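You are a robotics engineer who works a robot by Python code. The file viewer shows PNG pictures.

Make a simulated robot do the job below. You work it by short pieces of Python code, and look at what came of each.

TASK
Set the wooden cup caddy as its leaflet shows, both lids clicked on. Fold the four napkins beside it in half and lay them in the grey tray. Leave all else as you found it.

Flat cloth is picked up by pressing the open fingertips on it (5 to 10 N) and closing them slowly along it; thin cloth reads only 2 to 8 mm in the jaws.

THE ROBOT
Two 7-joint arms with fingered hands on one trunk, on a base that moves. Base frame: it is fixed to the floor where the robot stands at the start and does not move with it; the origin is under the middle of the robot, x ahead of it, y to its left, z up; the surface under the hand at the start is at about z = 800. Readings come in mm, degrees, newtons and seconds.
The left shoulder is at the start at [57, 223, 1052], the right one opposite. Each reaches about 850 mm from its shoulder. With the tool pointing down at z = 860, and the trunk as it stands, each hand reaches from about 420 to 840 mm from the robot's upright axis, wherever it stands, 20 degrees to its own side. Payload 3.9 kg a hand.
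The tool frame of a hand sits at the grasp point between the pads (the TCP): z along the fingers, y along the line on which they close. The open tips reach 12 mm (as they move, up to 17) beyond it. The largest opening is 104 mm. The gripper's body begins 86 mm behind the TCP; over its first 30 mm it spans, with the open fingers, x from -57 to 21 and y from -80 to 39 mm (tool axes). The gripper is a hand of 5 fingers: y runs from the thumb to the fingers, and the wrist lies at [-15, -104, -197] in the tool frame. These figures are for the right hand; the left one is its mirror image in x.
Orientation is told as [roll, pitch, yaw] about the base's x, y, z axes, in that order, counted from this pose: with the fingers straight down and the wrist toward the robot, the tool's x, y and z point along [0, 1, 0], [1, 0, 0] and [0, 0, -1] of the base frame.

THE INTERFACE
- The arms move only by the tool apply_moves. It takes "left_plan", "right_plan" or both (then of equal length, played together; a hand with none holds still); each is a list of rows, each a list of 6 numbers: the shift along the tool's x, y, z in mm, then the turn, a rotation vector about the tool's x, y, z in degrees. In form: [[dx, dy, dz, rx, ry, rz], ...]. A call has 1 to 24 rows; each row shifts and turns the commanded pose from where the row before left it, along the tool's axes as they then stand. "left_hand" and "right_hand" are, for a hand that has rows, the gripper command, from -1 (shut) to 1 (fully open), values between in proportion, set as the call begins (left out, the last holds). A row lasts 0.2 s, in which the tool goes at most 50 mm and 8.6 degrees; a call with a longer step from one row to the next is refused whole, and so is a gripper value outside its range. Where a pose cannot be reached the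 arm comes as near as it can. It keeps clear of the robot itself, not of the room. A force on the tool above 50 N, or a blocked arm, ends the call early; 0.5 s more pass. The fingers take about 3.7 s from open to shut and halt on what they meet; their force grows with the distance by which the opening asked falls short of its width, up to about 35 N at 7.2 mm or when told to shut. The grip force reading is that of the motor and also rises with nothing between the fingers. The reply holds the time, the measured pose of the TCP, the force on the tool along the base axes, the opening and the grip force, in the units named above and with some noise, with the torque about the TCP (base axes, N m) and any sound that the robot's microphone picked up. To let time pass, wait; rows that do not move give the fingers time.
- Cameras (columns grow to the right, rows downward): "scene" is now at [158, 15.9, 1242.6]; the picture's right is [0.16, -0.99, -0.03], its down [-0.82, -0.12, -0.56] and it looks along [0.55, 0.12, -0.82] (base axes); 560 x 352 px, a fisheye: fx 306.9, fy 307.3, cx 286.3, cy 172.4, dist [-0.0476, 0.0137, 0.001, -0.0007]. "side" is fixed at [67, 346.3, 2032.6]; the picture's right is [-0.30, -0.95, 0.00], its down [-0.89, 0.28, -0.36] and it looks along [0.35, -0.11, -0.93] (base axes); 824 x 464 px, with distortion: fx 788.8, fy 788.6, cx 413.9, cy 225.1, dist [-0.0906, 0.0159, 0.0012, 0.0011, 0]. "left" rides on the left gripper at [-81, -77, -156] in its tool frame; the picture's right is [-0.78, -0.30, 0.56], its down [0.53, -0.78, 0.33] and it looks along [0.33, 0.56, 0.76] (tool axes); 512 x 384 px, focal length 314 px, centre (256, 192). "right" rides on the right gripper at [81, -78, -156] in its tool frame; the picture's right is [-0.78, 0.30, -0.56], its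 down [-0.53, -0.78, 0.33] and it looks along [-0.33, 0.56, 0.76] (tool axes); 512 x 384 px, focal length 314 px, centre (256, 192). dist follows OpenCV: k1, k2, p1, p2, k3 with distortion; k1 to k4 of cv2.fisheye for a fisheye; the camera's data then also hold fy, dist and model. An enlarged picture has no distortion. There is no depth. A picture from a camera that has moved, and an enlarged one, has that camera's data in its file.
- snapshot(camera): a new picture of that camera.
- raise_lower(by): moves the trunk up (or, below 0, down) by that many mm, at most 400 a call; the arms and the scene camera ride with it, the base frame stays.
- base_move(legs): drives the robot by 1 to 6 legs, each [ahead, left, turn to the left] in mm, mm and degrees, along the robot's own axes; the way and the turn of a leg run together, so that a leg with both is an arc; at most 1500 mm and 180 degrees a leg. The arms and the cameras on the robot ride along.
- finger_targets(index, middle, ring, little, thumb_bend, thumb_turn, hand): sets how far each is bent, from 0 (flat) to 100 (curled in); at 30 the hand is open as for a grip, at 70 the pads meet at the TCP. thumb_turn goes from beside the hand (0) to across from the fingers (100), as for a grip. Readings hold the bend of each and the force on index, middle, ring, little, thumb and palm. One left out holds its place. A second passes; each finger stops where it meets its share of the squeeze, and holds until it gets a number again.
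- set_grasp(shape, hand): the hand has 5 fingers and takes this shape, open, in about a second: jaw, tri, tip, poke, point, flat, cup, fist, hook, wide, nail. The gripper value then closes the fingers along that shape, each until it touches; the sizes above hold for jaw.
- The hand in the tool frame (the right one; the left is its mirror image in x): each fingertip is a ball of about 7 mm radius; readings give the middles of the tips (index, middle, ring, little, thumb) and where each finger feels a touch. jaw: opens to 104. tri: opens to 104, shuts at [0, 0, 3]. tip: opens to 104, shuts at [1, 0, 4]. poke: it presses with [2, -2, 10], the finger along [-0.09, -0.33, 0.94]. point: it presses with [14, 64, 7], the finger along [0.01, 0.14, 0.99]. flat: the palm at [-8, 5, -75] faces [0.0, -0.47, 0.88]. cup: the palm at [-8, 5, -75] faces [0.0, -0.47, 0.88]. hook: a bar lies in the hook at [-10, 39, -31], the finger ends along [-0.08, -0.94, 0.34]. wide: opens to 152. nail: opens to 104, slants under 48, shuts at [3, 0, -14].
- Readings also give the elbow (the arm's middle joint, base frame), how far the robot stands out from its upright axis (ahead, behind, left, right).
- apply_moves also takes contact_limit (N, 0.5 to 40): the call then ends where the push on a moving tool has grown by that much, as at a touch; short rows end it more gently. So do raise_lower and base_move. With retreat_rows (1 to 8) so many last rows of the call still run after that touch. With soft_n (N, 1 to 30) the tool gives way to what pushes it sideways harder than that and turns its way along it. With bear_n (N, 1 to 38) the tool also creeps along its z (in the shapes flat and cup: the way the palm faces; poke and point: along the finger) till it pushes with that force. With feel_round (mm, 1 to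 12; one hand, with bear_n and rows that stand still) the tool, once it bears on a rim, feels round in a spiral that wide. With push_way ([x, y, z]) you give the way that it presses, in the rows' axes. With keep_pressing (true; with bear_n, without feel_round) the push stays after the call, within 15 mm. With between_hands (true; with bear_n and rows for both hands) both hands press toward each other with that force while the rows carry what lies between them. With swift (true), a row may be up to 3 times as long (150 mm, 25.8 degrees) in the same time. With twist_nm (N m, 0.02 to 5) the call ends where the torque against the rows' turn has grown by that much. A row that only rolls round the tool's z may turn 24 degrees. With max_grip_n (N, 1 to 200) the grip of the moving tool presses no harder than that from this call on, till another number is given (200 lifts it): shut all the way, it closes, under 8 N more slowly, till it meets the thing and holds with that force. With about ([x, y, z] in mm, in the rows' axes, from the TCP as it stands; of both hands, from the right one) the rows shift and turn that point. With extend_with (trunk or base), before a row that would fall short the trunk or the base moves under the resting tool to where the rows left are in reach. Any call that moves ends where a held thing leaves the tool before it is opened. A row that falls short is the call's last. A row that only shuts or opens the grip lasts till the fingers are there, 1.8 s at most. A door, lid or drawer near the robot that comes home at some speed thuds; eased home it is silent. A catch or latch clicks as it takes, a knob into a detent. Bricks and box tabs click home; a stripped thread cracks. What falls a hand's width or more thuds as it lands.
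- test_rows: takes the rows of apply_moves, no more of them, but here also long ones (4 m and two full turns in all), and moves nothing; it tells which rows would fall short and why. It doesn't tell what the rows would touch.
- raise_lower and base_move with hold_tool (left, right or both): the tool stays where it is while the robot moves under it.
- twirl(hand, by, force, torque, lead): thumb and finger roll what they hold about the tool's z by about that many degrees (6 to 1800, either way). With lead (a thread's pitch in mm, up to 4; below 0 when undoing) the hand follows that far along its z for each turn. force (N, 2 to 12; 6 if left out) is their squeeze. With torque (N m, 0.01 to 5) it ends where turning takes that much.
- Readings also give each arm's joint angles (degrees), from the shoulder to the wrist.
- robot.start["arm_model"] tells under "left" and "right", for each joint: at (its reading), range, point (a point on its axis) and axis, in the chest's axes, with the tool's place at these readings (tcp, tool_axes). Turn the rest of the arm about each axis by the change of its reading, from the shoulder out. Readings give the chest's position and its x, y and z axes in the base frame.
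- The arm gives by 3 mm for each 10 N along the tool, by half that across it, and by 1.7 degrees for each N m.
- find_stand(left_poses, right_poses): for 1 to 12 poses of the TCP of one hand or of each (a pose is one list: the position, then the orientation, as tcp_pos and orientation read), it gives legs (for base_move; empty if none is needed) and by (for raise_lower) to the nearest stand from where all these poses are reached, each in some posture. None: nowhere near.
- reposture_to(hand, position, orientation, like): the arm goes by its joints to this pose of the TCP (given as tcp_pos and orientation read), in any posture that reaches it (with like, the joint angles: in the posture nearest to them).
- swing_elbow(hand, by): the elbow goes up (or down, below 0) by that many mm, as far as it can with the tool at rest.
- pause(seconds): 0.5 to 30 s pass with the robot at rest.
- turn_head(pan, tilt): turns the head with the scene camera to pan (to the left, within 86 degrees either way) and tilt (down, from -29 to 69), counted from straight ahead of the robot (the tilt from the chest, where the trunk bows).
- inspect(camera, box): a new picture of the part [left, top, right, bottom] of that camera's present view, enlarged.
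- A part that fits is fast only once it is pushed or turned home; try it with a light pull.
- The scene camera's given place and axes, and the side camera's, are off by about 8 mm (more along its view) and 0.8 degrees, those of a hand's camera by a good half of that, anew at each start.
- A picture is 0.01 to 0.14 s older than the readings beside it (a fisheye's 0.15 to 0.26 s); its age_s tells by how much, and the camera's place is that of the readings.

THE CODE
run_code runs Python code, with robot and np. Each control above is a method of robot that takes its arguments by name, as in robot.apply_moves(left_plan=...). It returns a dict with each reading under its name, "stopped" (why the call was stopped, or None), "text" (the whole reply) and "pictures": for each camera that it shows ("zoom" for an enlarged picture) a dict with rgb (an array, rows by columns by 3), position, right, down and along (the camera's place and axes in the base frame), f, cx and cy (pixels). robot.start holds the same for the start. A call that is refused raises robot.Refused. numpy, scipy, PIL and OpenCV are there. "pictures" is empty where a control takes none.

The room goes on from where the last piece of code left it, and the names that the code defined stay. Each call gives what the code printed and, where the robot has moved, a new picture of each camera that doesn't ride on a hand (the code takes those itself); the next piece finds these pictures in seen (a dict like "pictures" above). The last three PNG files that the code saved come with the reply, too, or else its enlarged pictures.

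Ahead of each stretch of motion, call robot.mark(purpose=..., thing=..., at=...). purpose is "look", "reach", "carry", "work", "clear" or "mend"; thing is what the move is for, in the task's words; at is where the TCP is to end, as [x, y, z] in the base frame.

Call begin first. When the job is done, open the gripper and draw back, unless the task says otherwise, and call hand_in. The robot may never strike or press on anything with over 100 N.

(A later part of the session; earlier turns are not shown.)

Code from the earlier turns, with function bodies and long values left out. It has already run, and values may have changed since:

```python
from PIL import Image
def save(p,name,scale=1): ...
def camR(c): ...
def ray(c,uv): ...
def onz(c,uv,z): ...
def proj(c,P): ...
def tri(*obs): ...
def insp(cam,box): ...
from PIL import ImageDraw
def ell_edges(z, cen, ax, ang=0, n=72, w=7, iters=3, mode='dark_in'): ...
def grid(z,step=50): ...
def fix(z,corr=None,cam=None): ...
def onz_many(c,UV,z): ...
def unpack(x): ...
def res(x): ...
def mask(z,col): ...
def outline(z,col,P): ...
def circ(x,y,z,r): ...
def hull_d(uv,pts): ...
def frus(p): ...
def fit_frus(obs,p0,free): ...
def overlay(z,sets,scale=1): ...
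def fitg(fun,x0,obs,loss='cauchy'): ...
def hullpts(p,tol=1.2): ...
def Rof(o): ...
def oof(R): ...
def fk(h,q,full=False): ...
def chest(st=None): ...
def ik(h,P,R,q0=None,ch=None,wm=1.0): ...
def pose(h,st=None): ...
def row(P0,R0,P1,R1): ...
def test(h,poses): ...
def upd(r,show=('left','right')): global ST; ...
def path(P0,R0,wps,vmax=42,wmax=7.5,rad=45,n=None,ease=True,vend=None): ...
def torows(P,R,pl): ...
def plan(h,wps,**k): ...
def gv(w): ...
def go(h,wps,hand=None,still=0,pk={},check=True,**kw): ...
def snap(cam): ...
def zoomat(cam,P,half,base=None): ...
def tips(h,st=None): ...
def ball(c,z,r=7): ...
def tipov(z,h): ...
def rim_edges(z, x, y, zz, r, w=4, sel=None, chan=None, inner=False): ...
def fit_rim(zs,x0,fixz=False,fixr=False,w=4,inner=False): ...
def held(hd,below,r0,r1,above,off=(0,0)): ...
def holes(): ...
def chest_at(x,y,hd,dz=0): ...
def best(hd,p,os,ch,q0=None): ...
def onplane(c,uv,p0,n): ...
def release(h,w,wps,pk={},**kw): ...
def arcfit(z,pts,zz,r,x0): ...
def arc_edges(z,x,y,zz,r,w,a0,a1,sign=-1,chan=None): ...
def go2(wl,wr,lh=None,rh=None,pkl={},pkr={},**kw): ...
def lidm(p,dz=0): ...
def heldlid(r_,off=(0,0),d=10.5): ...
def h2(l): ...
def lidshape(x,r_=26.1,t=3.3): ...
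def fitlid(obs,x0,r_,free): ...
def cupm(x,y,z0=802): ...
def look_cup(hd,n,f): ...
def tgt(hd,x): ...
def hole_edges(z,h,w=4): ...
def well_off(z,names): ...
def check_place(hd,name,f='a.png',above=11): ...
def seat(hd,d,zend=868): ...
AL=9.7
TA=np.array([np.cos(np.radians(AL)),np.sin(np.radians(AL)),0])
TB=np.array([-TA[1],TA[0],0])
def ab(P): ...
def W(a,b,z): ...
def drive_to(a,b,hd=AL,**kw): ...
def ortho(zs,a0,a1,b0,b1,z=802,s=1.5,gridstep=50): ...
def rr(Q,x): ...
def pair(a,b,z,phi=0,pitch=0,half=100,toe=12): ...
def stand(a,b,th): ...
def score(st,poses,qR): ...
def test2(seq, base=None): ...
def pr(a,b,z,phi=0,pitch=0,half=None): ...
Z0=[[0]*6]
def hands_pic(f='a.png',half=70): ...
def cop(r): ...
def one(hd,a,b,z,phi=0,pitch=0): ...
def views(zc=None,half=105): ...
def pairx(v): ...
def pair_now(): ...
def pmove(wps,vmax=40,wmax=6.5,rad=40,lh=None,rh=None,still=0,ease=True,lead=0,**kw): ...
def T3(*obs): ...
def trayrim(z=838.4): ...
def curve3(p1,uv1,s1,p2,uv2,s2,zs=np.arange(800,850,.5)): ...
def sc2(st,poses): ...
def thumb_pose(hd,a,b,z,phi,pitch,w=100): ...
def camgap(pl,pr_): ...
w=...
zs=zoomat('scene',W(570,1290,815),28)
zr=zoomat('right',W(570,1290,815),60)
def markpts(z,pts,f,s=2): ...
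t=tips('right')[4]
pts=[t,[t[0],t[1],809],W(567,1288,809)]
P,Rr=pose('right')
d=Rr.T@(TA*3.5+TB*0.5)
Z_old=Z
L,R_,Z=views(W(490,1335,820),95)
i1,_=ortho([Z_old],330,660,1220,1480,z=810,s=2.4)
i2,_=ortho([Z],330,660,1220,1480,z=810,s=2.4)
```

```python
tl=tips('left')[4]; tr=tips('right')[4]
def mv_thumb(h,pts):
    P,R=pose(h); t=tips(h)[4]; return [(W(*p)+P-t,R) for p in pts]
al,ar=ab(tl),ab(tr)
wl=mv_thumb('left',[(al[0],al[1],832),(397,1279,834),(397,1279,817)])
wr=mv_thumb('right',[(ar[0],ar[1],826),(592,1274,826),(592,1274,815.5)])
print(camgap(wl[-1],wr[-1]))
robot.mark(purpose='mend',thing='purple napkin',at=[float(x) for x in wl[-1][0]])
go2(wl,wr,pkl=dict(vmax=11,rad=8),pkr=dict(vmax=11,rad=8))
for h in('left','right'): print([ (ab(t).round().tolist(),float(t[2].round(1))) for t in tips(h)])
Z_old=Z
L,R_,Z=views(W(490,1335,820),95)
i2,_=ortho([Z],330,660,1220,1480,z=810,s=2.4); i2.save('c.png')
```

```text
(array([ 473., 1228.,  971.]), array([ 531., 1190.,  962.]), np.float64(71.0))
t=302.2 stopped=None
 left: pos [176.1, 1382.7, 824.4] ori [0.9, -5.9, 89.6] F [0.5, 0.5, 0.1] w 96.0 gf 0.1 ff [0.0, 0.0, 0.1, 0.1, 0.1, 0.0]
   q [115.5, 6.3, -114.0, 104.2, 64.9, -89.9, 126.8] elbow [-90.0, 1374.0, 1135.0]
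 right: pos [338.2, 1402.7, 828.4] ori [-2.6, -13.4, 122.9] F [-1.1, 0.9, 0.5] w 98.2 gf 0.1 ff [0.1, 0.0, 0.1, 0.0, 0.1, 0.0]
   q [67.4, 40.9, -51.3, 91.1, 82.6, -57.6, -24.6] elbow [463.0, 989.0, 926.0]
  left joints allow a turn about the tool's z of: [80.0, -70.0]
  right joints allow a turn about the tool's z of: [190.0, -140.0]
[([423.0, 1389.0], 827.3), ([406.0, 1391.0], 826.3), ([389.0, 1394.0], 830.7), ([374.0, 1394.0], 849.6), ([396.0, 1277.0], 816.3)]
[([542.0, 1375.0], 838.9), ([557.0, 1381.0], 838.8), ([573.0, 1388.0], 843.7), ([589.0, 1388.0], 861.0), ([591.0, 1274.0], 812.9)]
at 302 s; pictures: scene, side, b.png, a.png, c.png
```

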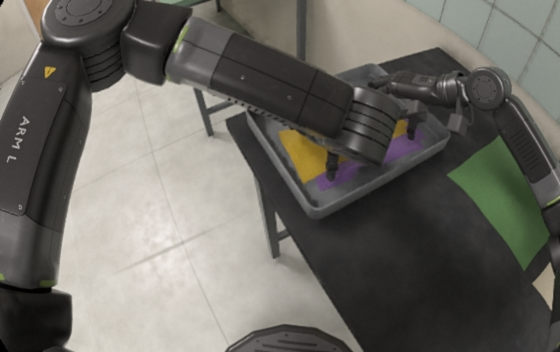

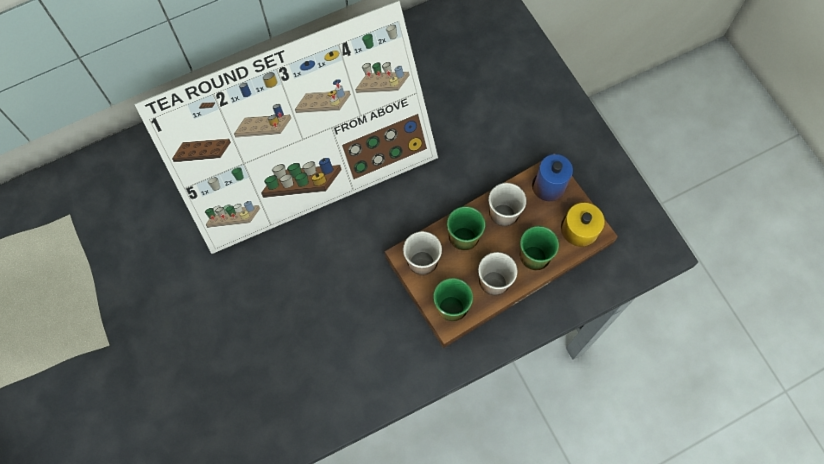

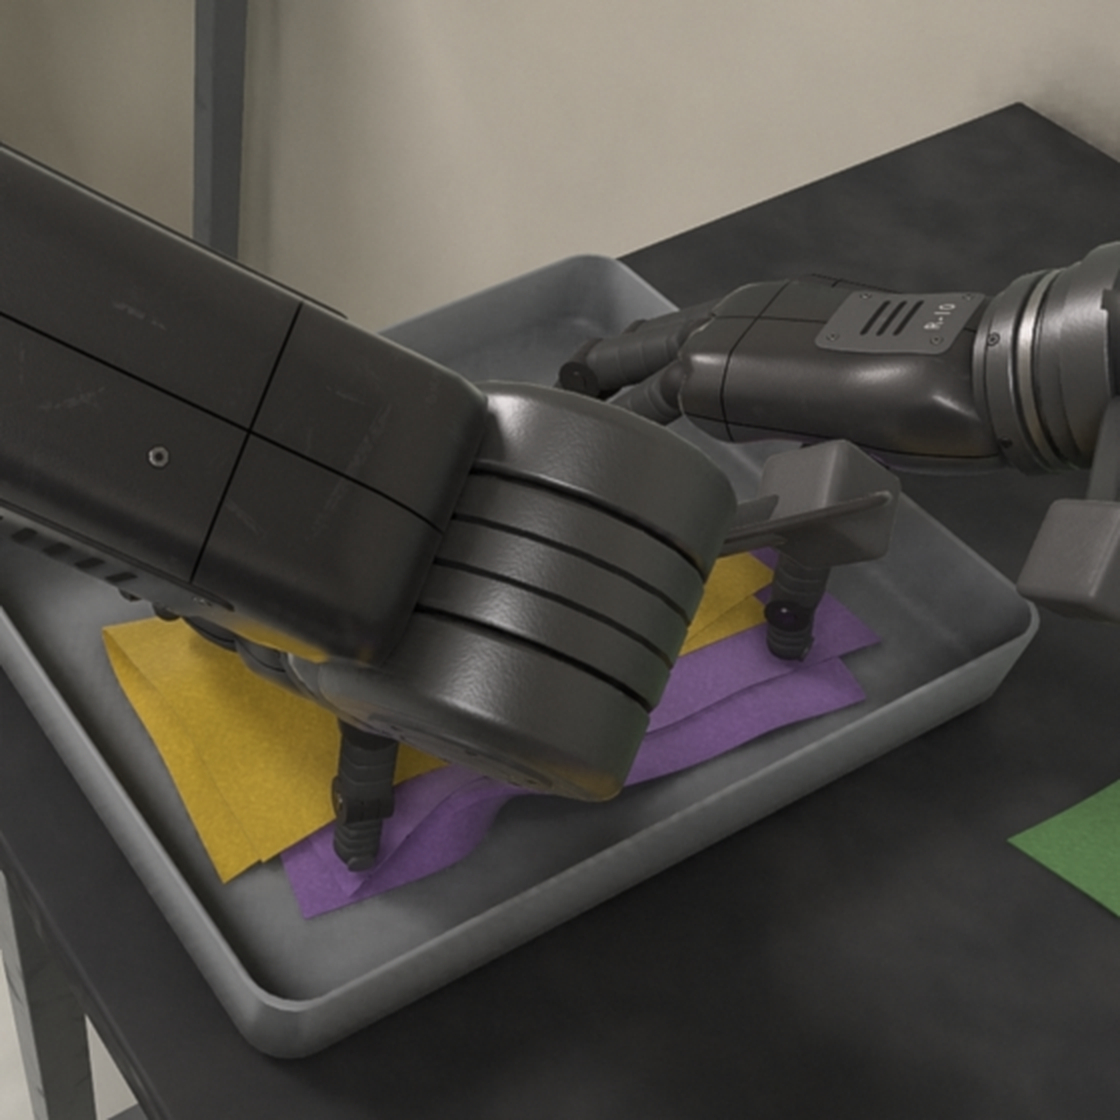

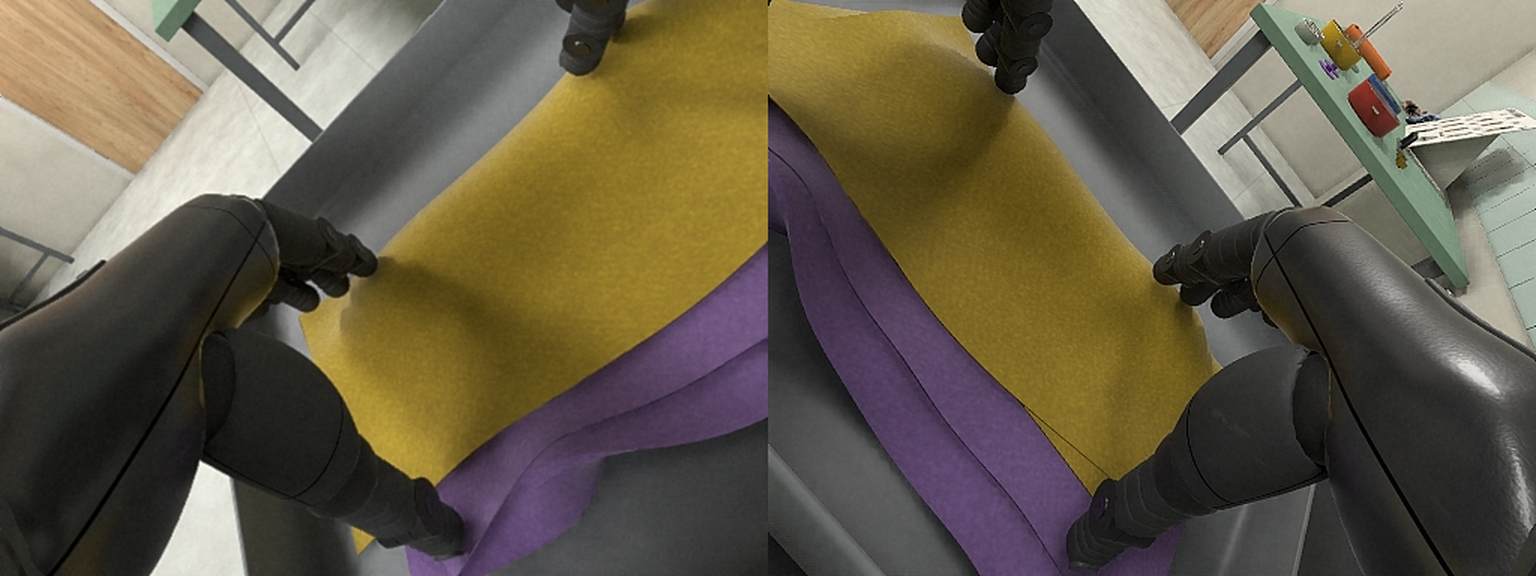

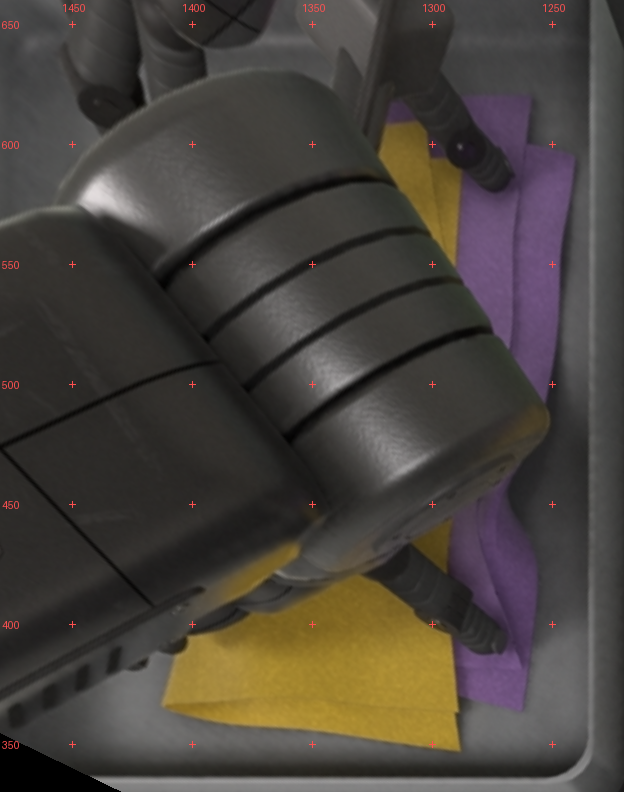

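```python
dl=pose('left')[1].T@(-TA*3.3-TB*0.3); dr=pose('right')[1].T@(-TA*2.8-TB*1.9)
r=upd(robot.apply_moves(left_plan=Z0*3+[[*map(float,dl),0,0,0]]*6,right_plan=Z0*3+[[*map(float,dr),0,0,0]]*6,bear_n=2.5))
for h in('left','right'): print([ (ab(t).round().tolist(),float(t[2].round(1))) for t in tips(h)])
Z_old=Z
L,R_,Z=views(W(490,1335,820),95)
i1,_=ortho([Z],330,660,1220,1480,z=810,s=2.4); i2,_=ortho([L,R_],330,660,1220,1480,z=810,s=2.4)
Image.fromarray(np.hstack([np.array(i) for i in(i1,i2)])).save('c.png')
```

```text
t=304.7 stopped=None
 left: pos [157.1, 1377.7, 819.5] ori [0.9, -5.7, 89.8] F [1.1, 0.1, 1.7] w 92.2 gf 0.0 ff [0.0, 0.0, 0.1, 0.0, 0.0, 0.1]
   q [115.4, 8.6, -114.5, 108.6, 64.0, -90.6, 129.0] elbow [-102.0, 1379.0, 1134.0]
 right: pos [323.5, 1390.2, 826.7] ori [-2.5, -13.3, 123.1] F [0.2, 1.9, 2.7] w 98.2 gf 0.1 ff [0.0, 0.0, 0.0, 0.1, 0.0, 0.0]
   q [66.1, 42.2, -51.5, 95.6, 80.8, -57.1, -21.3] elbow [465.0, 981.0, 923.0]
  left joints allow a turn about the tool's z of: [80.0, -70.0]
  right joints allow a turn about the tool's z of: [180.0, -150.0]
[([403.0, 1387.0], 822.2), ([386.0, 1389.0], 821.2), ([370.0, 1393.0], 825.6), ([354.0, 1392.0], 844.5), ([377.0, 1275.0], 812.4)]
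[([526.0, 1365.0], 837.1), ([540.0, 1371.0], 836.9), ([556.0, 1378.0], 841.8), ([572.0, 1379.0], 859.2), ([577.0, 1260.0], 812.8)]
at 305 s; pictures: scene, side, b.png, a.png, c.png
```

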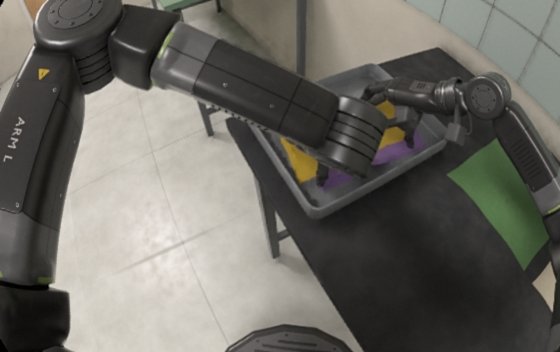

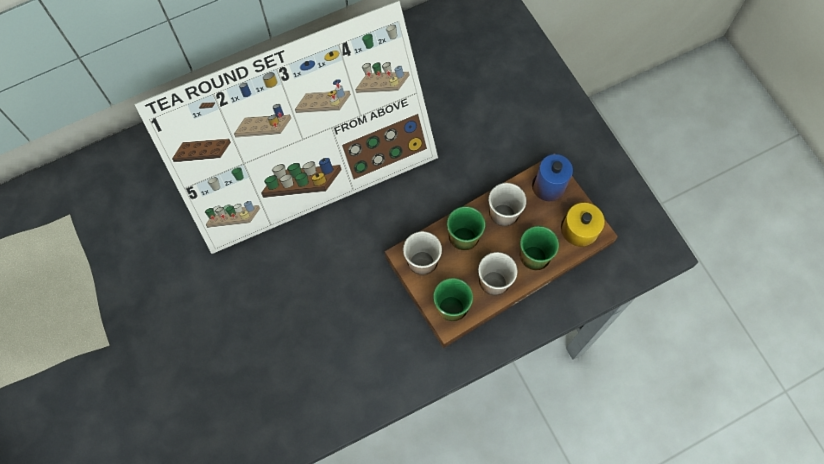

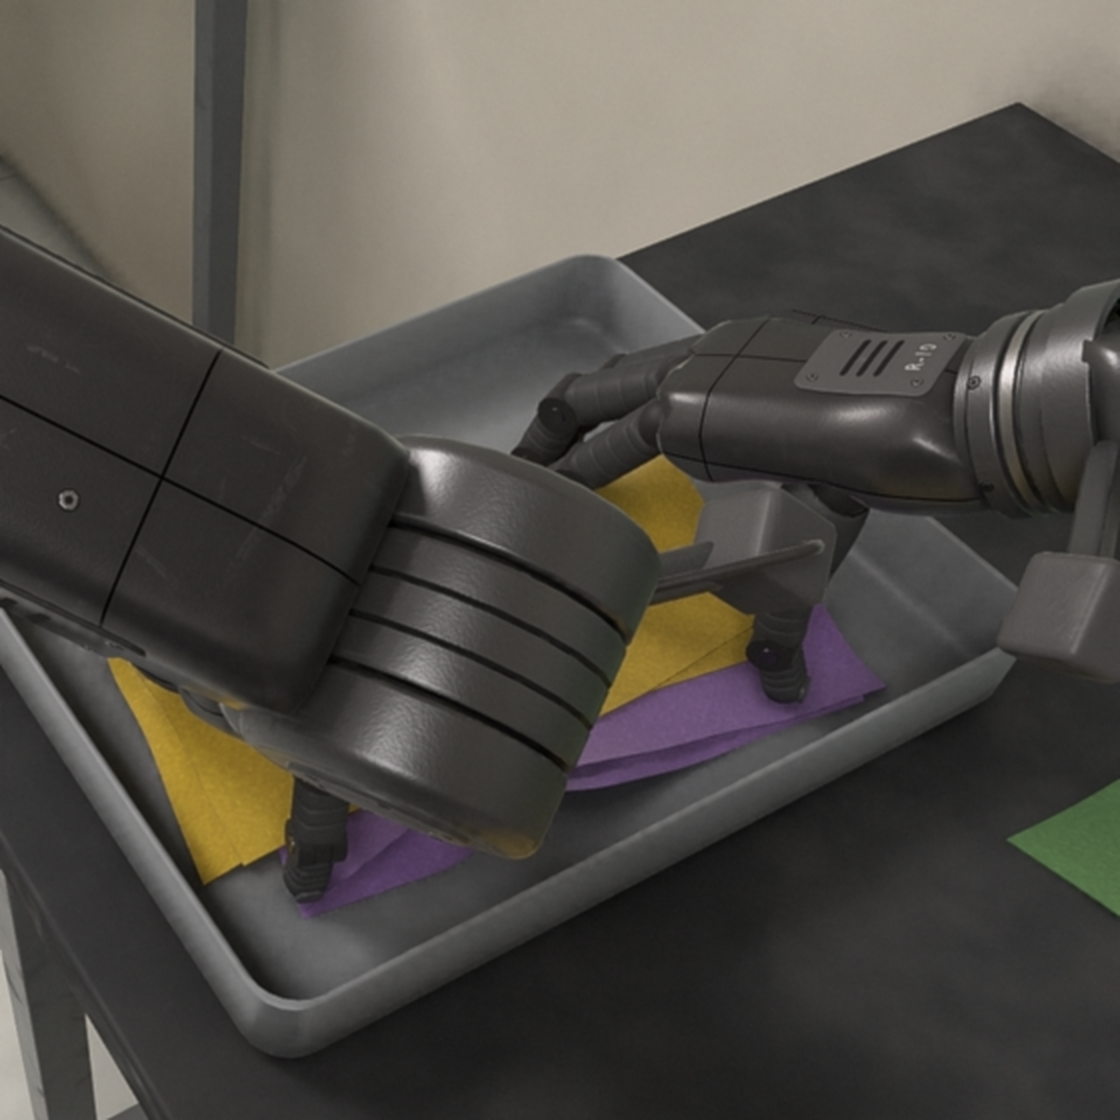

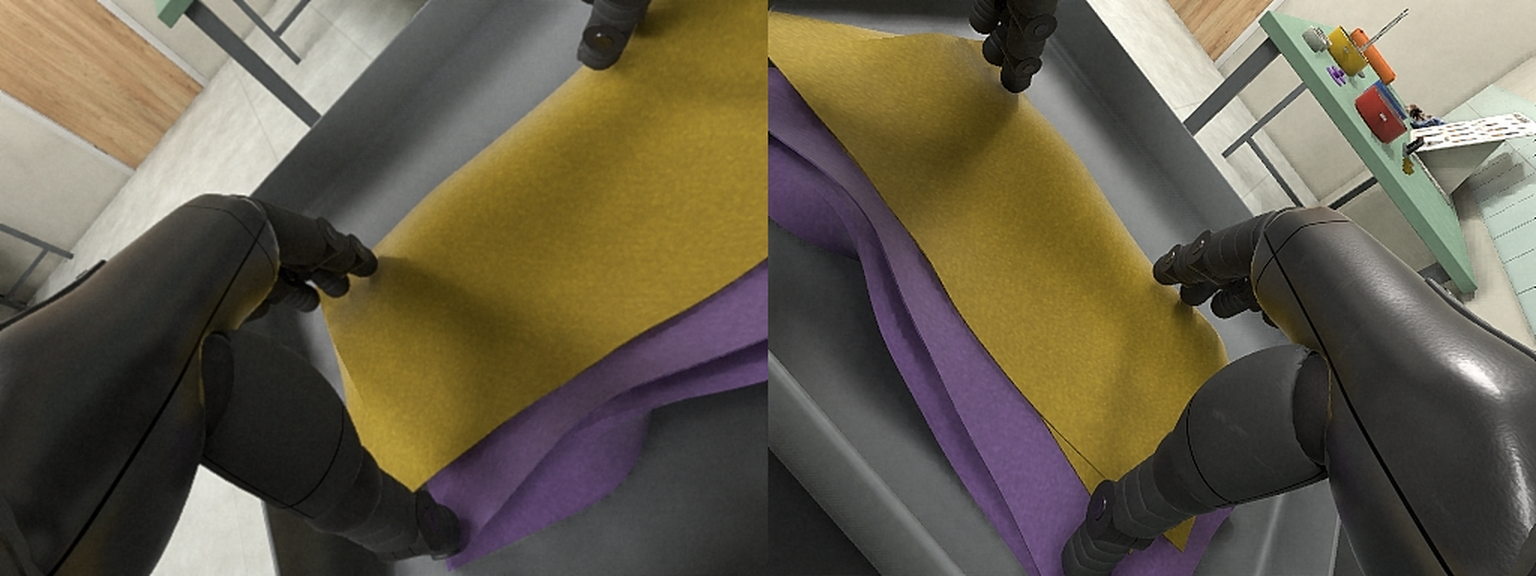

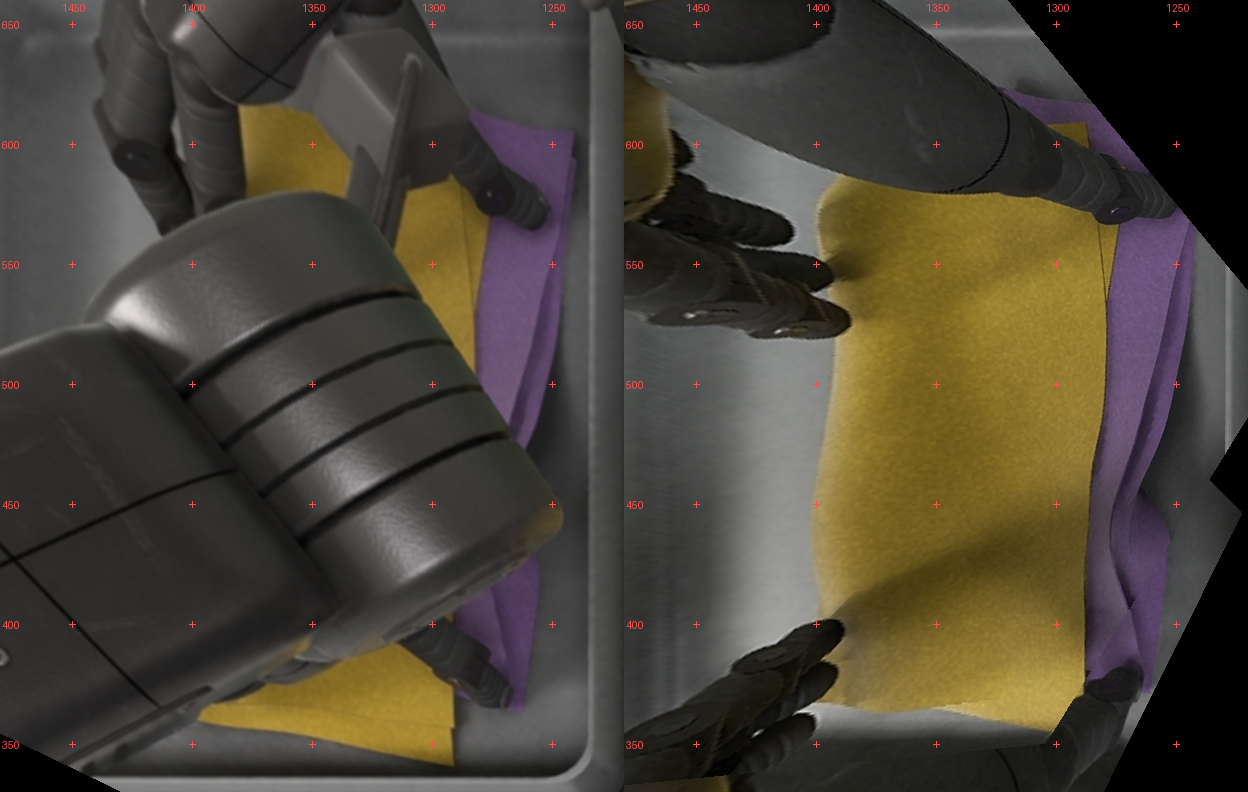

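```python
import itertools,time
t0=time.time()
for phi in (1.5,91.5):
    ps=[pr(731,1050,808,phi,0,96),pr(731,1050,960,phi,0,102)]
    res=[]
    for b,th in itertools.product(range(750,1151,100),(0,15,30,45,60)):
        s=sc2((110,b,th),ps); m=min(min(s[0]),min(s[1])); res.append((m,b,th,s))
    res.sort(reverse=True); print(phi)
    for x in res[:9]: print('  ',x)
print(time.time()-t0)
```

```text
1.5
   (23, 1150, 0, [[33, 39], [40, 23]])
   (23, 950, 0, [[31, 41], [36, 23]])
   (22, 1050, 0, [[30, 41], [37, 22]])
   (22, 750, 15, [[53, 51], [25, 22]])
   (19, 1050, 15, [[30, 32], [32, 19]])
   (19, 850, 0, [[31, 40], [20, 19]])
   (17, 850, 15, [[43, 52], [27, 17]])
   (16, 1150, 15, [[16, 17], [39, 21]])
   (16, 950, 15, [[34, 43], [29, 16]])
91.5
   (-15, 750, 45, [[-11, -11], [-7, -15]])
   (-21, 1050, 15, [[-13, -14], [-13, -21]])
   (-22, 850, 30, [[7, 7], [-13, -22]])
   (-23, 950, 30, [[-23, -22], [30, 14]])
   (-37, 950, 15, [[13, 11], [-29, -37]])
   (-42, 850, 45, [[-42, -40], [36, 23]])
   (-53, 750, 30, [[19, 17], [-46, -53]])
   (-54, 1150, 0, [[-9, -14], [-45, -54]])
   (-61, 1050, 0, [[14, 12], [-53, -61]])
10.334152936935425
at 305 s; pictures: none, as the robot has not moved
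```

```python
T=pr(485,1335,905,80,0,98)
S2=(100,960,8)
print(test2([T,(pr(640,975,905,35,0,98),S2),(pr(700,1020,890,15,0,97),S2),(pr(745,1050,870,1.5,0,96),S2),(pr(745,1050,808,1.5,0,96),S2),(pr(745,1050,960,1.5,0,102),S2)]))
Pl,Rl=pose('left'); Pr,Rr=pose('right')
robot.mark(purpose='clear',thing='purple napkin',at=[float(x) for x in T['right'][0]])
go2([(Pl+[0,0,40],None),T['left']],[(Pr+[0,0,40],None),T['right']],pkl=dict(vmax=22,rad=15),pkr=dict(vmax=22,rad=15))
L,R_,Z=views(W(490,1335,820),95)
i1,_=ortho([Z],330,660,1220,1480,z=810,s=2.4); i2,_=ortho([L,R_],330,660,1220,1480,z=810,s=2.4)
Image.fromarray(np.hstack([np.array(i) for i in(i1,i2)])).save('c.png')
```

```text
every row is in reach
t=309.7 stopped=None
 left: pos [155.0, 1398.2, 905.4] ori [0.3, -0.3, 79.6] F [0.2, 0.3, -0.2] w 98.4 gf 0.1 ff [0.0, 0.0, 0.0, 0.1, 0.0, 0.1]
   q [122.6, 18.5, -106.6, 108.1, 72.0, -84.9, 107.0] elbow [-161.0, 1383.0, 1174.0]
 right: pos [350.7, 1396.4, 903.3] ori [0.1, -0.5, 99.7] F [-0.4, 0.4, -0.1] w 97.2 gf 0.2 ff [0.1, 0.0, 0.0, 0.1, 0.1, 0.0]
   q [81.5, 37.8, -54.8, 93.5, 68.9, -77.2, 10.9] elbow [465.0, 1026.0, 983.0]
  left joints allow a turn about the tool's z of: [240.0, -110.0]
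  right joints allow a turn about the tool's z of: [170.0, -100.0]
at 310 s; pictures: scene, side, b.png, a.png, c.png
```

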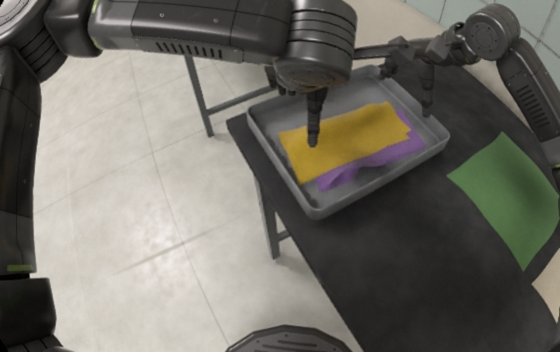

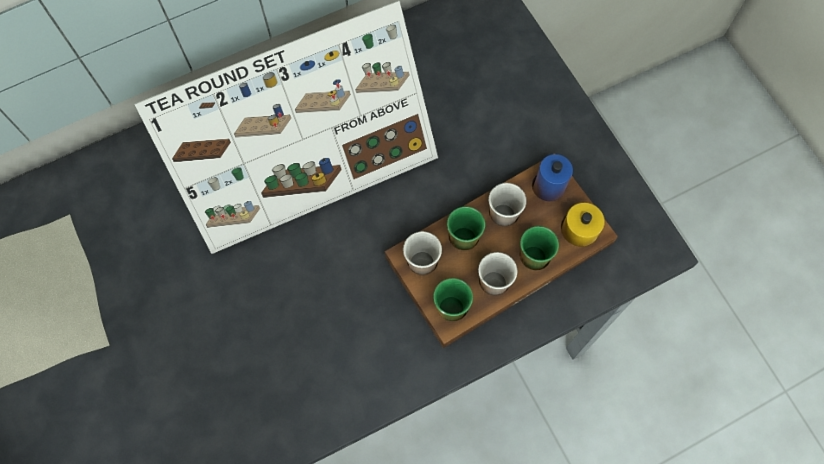

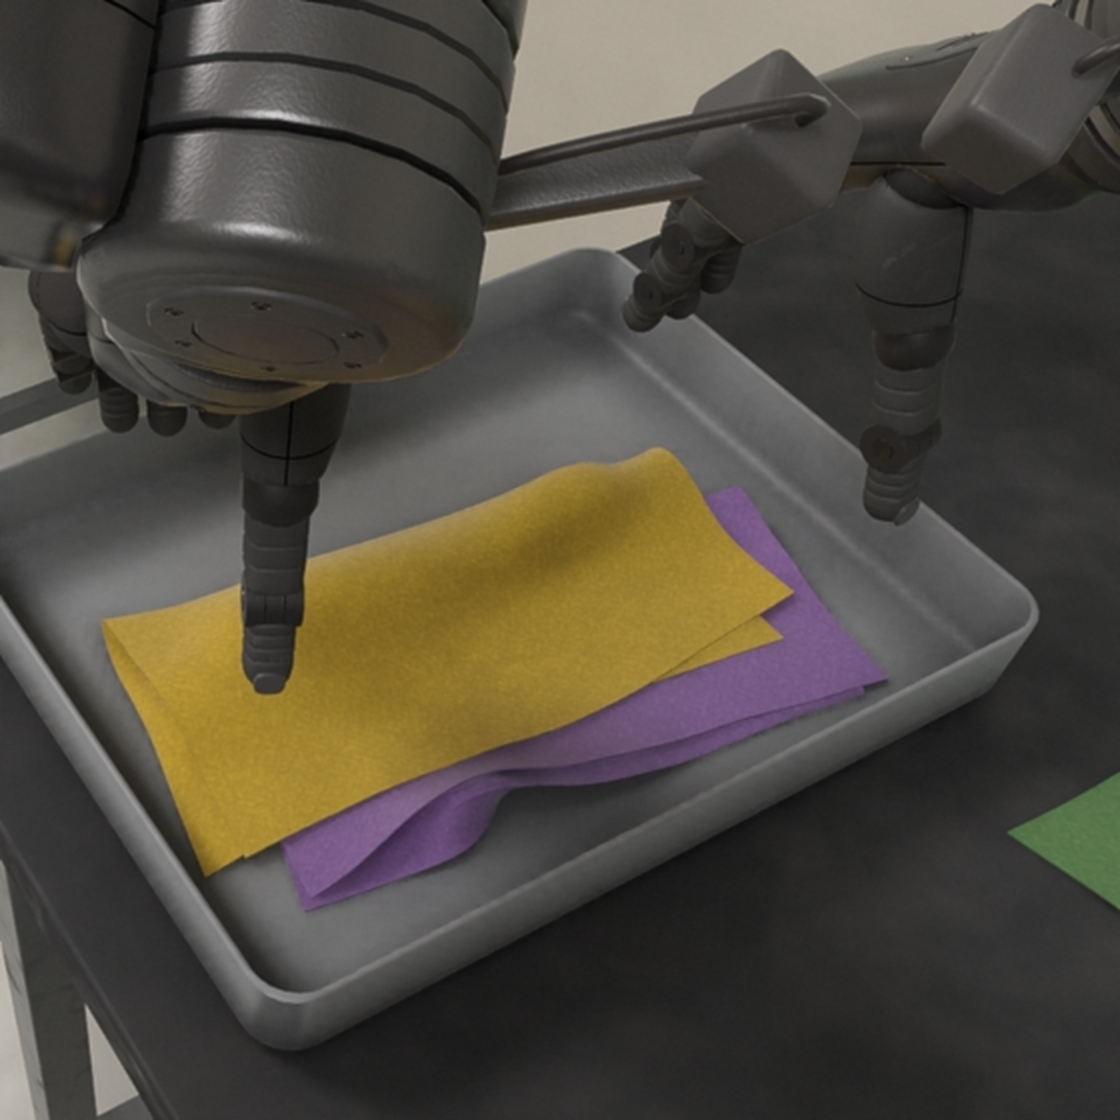

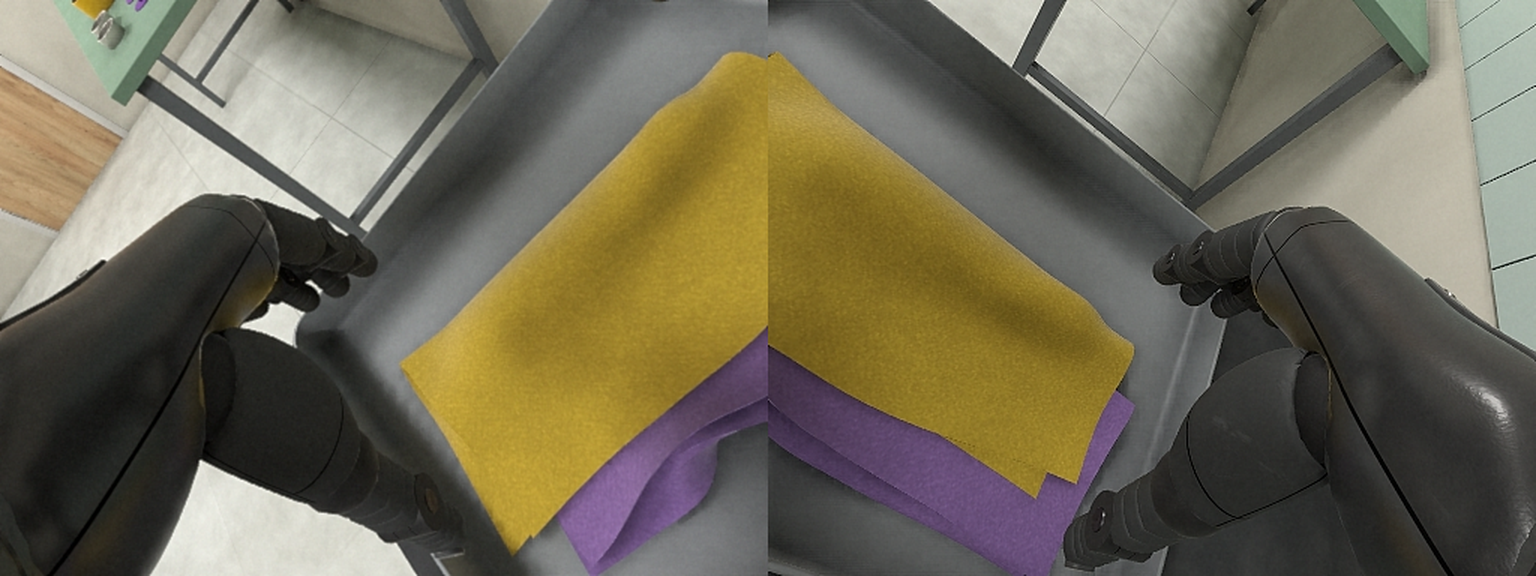

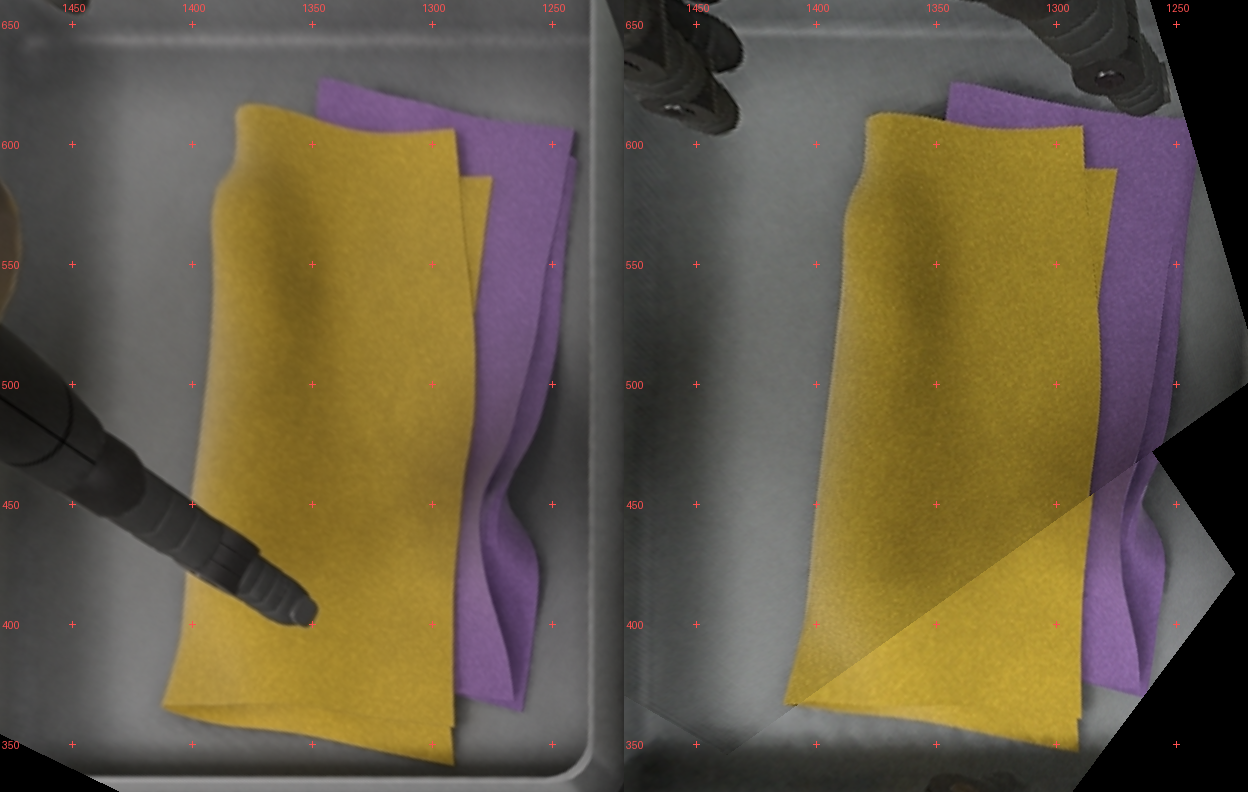

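```python
robot.mark(purpose='reach',thing='green napkin',at=[float(x) for x in W(745,1050,812)])
drive_to(100,960,AL+8)
print(pair_now())
r=pmove([(742,1050,872,1.5,0,96,0,0)],vmax=35,lh=gv(80),rh=gv(80))
S=snap('scene')
z1=zoomat('scene',W(731,1050,802),100,S); save(z1,'b.png',2)
L=snap('left'); R_=snap('right')
i1,_=ortho([z1],570,900,880,1220,z=802,s=2.2); i2,_=ortho([L,R_],570,900,880,1220,z=802,s=2.2)
Image.fromarray(np.hstack([np.array(i) for i in(i1,i2)])).save('c.png')
```

```text
t=312.3 stopped=None
 left: pos [409.2, 1150.6, 905.0] ori [0.4, -0.3, 34.7] F [0.6, 0.0, -0.2] w 98.4 gf 0.1 ff [0.0, 0.1, 0.1, 0.1, 0.0, 0.0]
   q [122.5, 18.4, -106.6, 108.1, 72.0, -85.0, 107.1] elbow [175.0, 1362.0, 1174.0]
 right: pos [547.3, 1011.0, 903.1] ori [0.1, -0.6, 54.8] F [-0.3, 0.8, 0.3] w 97.2 gf 0.0 ff [0.0, 0.1, 0.1, 0.1, 0.0, 0.0]
   q [81.4, 37.8, -54.8, 93.3, 68.9, -77.1, 10.7] elbow [366.0, 668.0, 982.0]
base [-61.2, 961.7, 17.9] [101.7 958.3]
[653.6 984.8 905.   35.   -0.5  98.2  -1.9  -0.2]
t=315.0 stopped=None
 left: pos [535.4, 1254.2, 871.8] ori [-0.1, 0.1, 1.2] F [0.5, 0.0, -0.3] w 81.1 gf 0.0 ff [0.0, 0.0, 0.0, 0.1, 0.1, 0.0]
   q [111.3, 27.1, -105.7, 79.2, 78.0, -52.2, 42.8] elbow [162.0, 1407.0, 1109.0]
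 right: pos [572.6, 1065.4, 871.6] ori [-0.1, 0.2, 21.4] F [0.0, 0.6, -0.2] w 82.6 gf 0.0 ff [0.0, 0.1, 0.1, 0.0, 0.0, 0.0]
   q [82.7, 24.6, -61.3, 87.0, 44.2, -85.8, 48.1] elbow [379.0, 743.0, 974.0]
  left joints allow a turn about the tool's z of: [80.0, -100.0]
  right joints allow a turn about the tool's z of: [100.0, -100.0]
pair [ 741.8 1049.9  871.8    1.6    0.1   96.2   -0.2   -0.5]
at 315 s; pictures: scene, side, b.png, c.png
```

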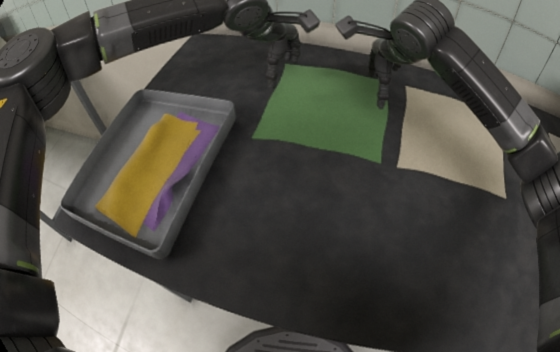

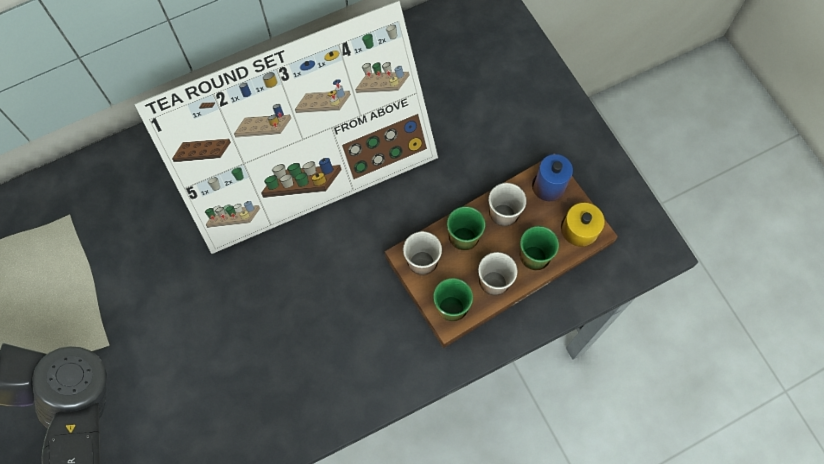

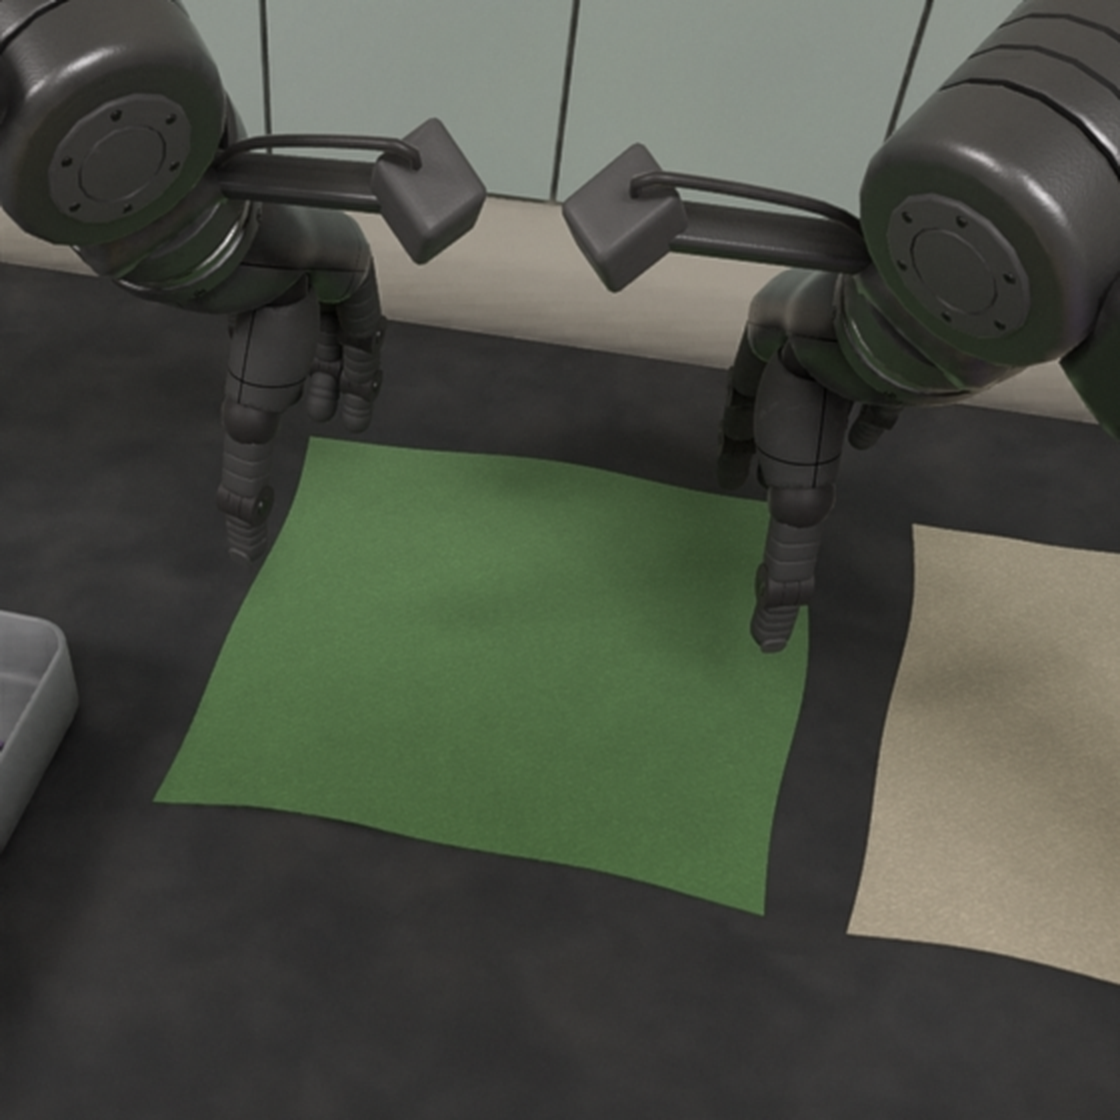

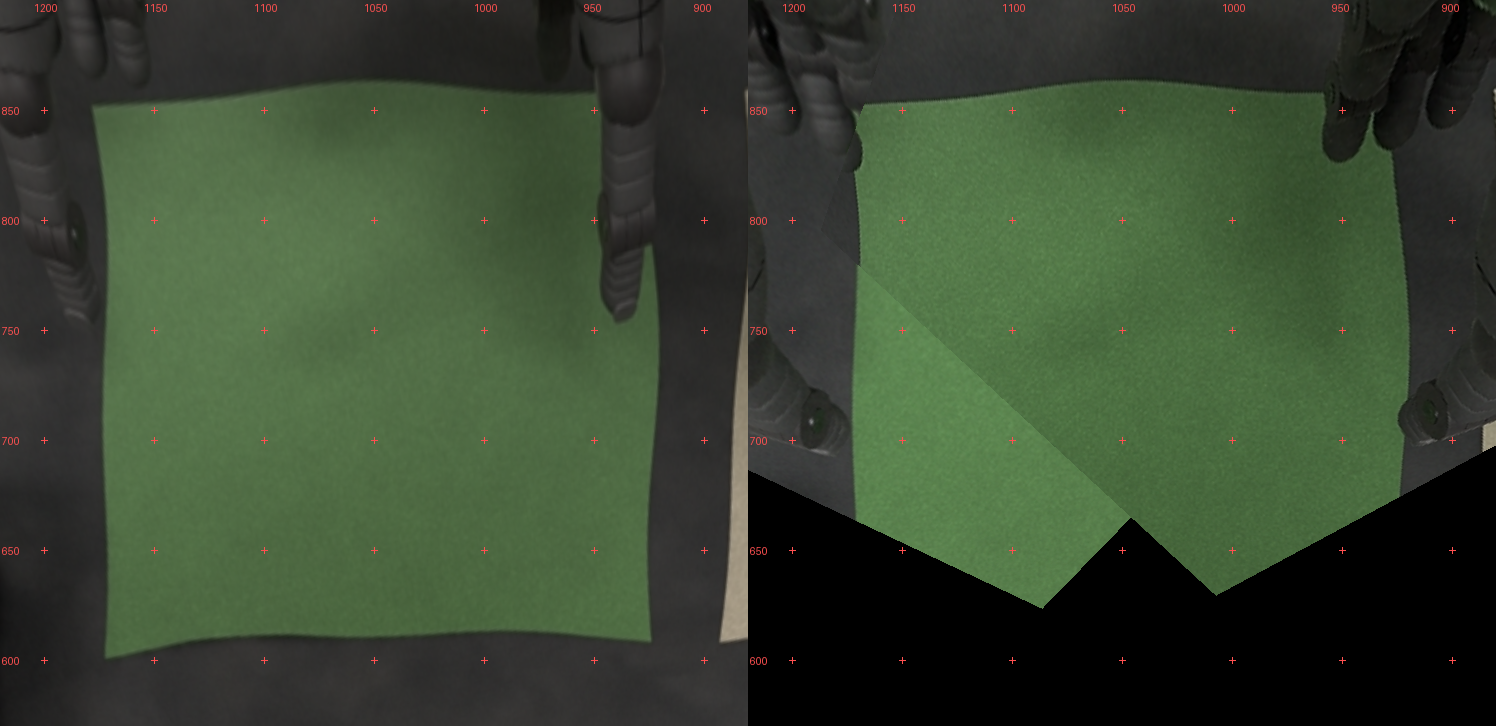

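```python
pmove([(746.5,1046.5,816,1.3,-0.5,96,0,0)],vmax=22)
r=upd(robot.apply_moves(left_plan=Z0*6,right_plan=Z0*6,bear_n=9))
for h in('left','right'): print([ (ab(t).round().tolist(),float(t[2].round(1))) for t in tips(h)], r[h+'_finger forces'])
robot.mark(purpose='work',thing='green napkin',at=[float(x) for x in W(746,1046,812)])
r=upd(robot.apply_moves(left_plan=Z0*10,right_plan=Z0*10,left_hand=-1,right_hand=-1,bear_n=9,max_grip_n=15))
print(pair_now())
for h in('left','right'): print([ (ab(t).round().tolist(),float(t[2].round(1))) for t in tips(h)], r[h+'_finger forces'])
L,R_,Z=views(W(731,1050,802),85)
i1,_=ortho([Z],570,900,880,1220,z=802,s=2.2); i2,_=ortho([L,R_],570,900,880,1220,z=802,s=2.2)
Image.fromarray(np.hstack([np.array(i) for i in(i1,i2)])).save('c.png')
```

```text
t=316.6 stopped=None
 left: pos [541.2, 1251.3, 816.1] ori [0.1, -0.4, 1.1] F [0.5, 0.0, 0.1] w 81.1 gf 0.1 ff [0.0, 0.1, 0.0, 0.0, 0.0, 0.0]
   q [106.1, 25.5, -108.3, 77.6, 72.4, -47.0, 46.5] elbow [171.0, 1402.0, 1083.0]
 right: pos [578.1, 1063.5, 816.5] ori [0.0, -0.6, 20.9] F [0.0, 1.1, -0.3] w 82.6 gf 0.0 ff [0.0, 0.1, 0.1, 0.0, 0.0, 0.0]
   q [77.8, 25.6, -64.3, 86.3, 40.1, -79.2, 50.1] elbow [371.0, 736.0, 950.0]
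  left joints allow a turn about the tool's z of: [70.0, -100.0]
  right joints allow a turn about the tool's z of: [100.0, -100.0]
pair [ 746.5 1046.6  816.1    1.3   -0.5   95.7    0.4    0.4]
t=318.3 stopped=None
 left: pos [542.3, 1251.3, 811.7] ori [0.0, -0.9, 1.2] F [-0.5, 0.8, 10.2] w 79.2 gf 0.0 ff [0.0, 0.0, 0.1, 0.1, 0.1, 0.1]
   q [105.2, 25.1, -108.2, 76.7, 71.6, -46.2, 46.6] elbow [173.0, 1400.0, 1078.0]
 right: pos [577.7, 1063.7, 811.7] ori [0.1, -0.5, 21.0] F [-1.8, 0.9, 7.9] w 71.5 gf 1.6 ff [0.0, 0.1, 0.0, 0.0, 0.0, 0.0]
   q [77.3, 25.4, -64.3, 85.4, 39.9, -78.4, 49.7] elbow [370.0, 737.0, 947.0]
  left_mean force: [0.36, 0.55, 6.53]
  right_mean force: [-1.46, 0.49, 6.88]
  left joints allow a turn about the tool's z of: [70.0, -100.0]
  right joints allow a turn about the tool's z of: [100.0, -100.0]
[([791.0, 1129.0], 808.3), ([793.0, 1146.0], 808.6), ([797.0, 1163.0], 812.6), ([801.0, 1177.0], 828.2), ([696.0, 1149.0], 807.6)] [0.0, 0.0, 0.1, 0.1, 0.1, 0.1]
[([789.0, 965.0], 808.1), ([792.0, 949.0], 808.7), ([791.0, 932.0], 811.8), ([794.0, 917.0], 822.7), ([704.0, 941.0], 808.4)] [0.0, 0.1, 0.0, 0.0, 0.0, 0.0]
t=322.7 stopped=None
 left: pos [543.6, 1249.2, 812.1] ori [-0.1, -1.2, 0.9] F [2.8, -1.5, 10.9] w 8.6 gf 15.3 ff [0.0, 0.0, 0.1, 0.1, 0.1, 0.1]
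   q [105.1, 25.2, -108.0, 76.9, 71.2, -45.9, 46.8] elbow [173.0, 1401.0, 1078.0]
 right: pos [579.0, 1064.4, 812.5] ori [0.3, -1.2, 20.9] F [1.9, 2.2, 9.3] w 10.8 gf 15.0 ff [0.0, 0.1, 0.0, 0.0, 0.0, 0.0]
   q [77.0, 25.5, -64.2, 85.9, 39.2, -78.0, 50.2] elbow [370.0, 736.0, 946.0]
  left_mean force: [1.79, -0.2, 8.8]
  right_mean force: [1.47, 1.89, 9.56]
  left joints allow a turn about the tool's z of: [70.0, -100.0]
  right joints allow a turn about the tool's z of: [100.0, -100.0]
[ 748.3 1045.7  812.1    1.2   -1.1   94.1    0.4   -0.2]
[([749.0, 1134.0], 808.0), ([759.0, 1149.0], 809.8), ([754.0, 1167.0], 811.5), ([759.0, 1180.0], 823.9), ([737.0, 1141.0], 810.8)] [0.0, 0.0, 0.1, 0.1, 0.1, 0.1]
[([762.0, 960.0], 809.0), ([763.0, 943.0], 809.5), ([763.0, 926.0], 812.5), ([767.0, 912.0], 824.6), ([746.0, 952.0], 812.1)] [0.0, 0.1, 0.0, 0.0, 0.0, 0.0]
at 323 s; pictures: scene, side, b.png, a.png, c.png
```

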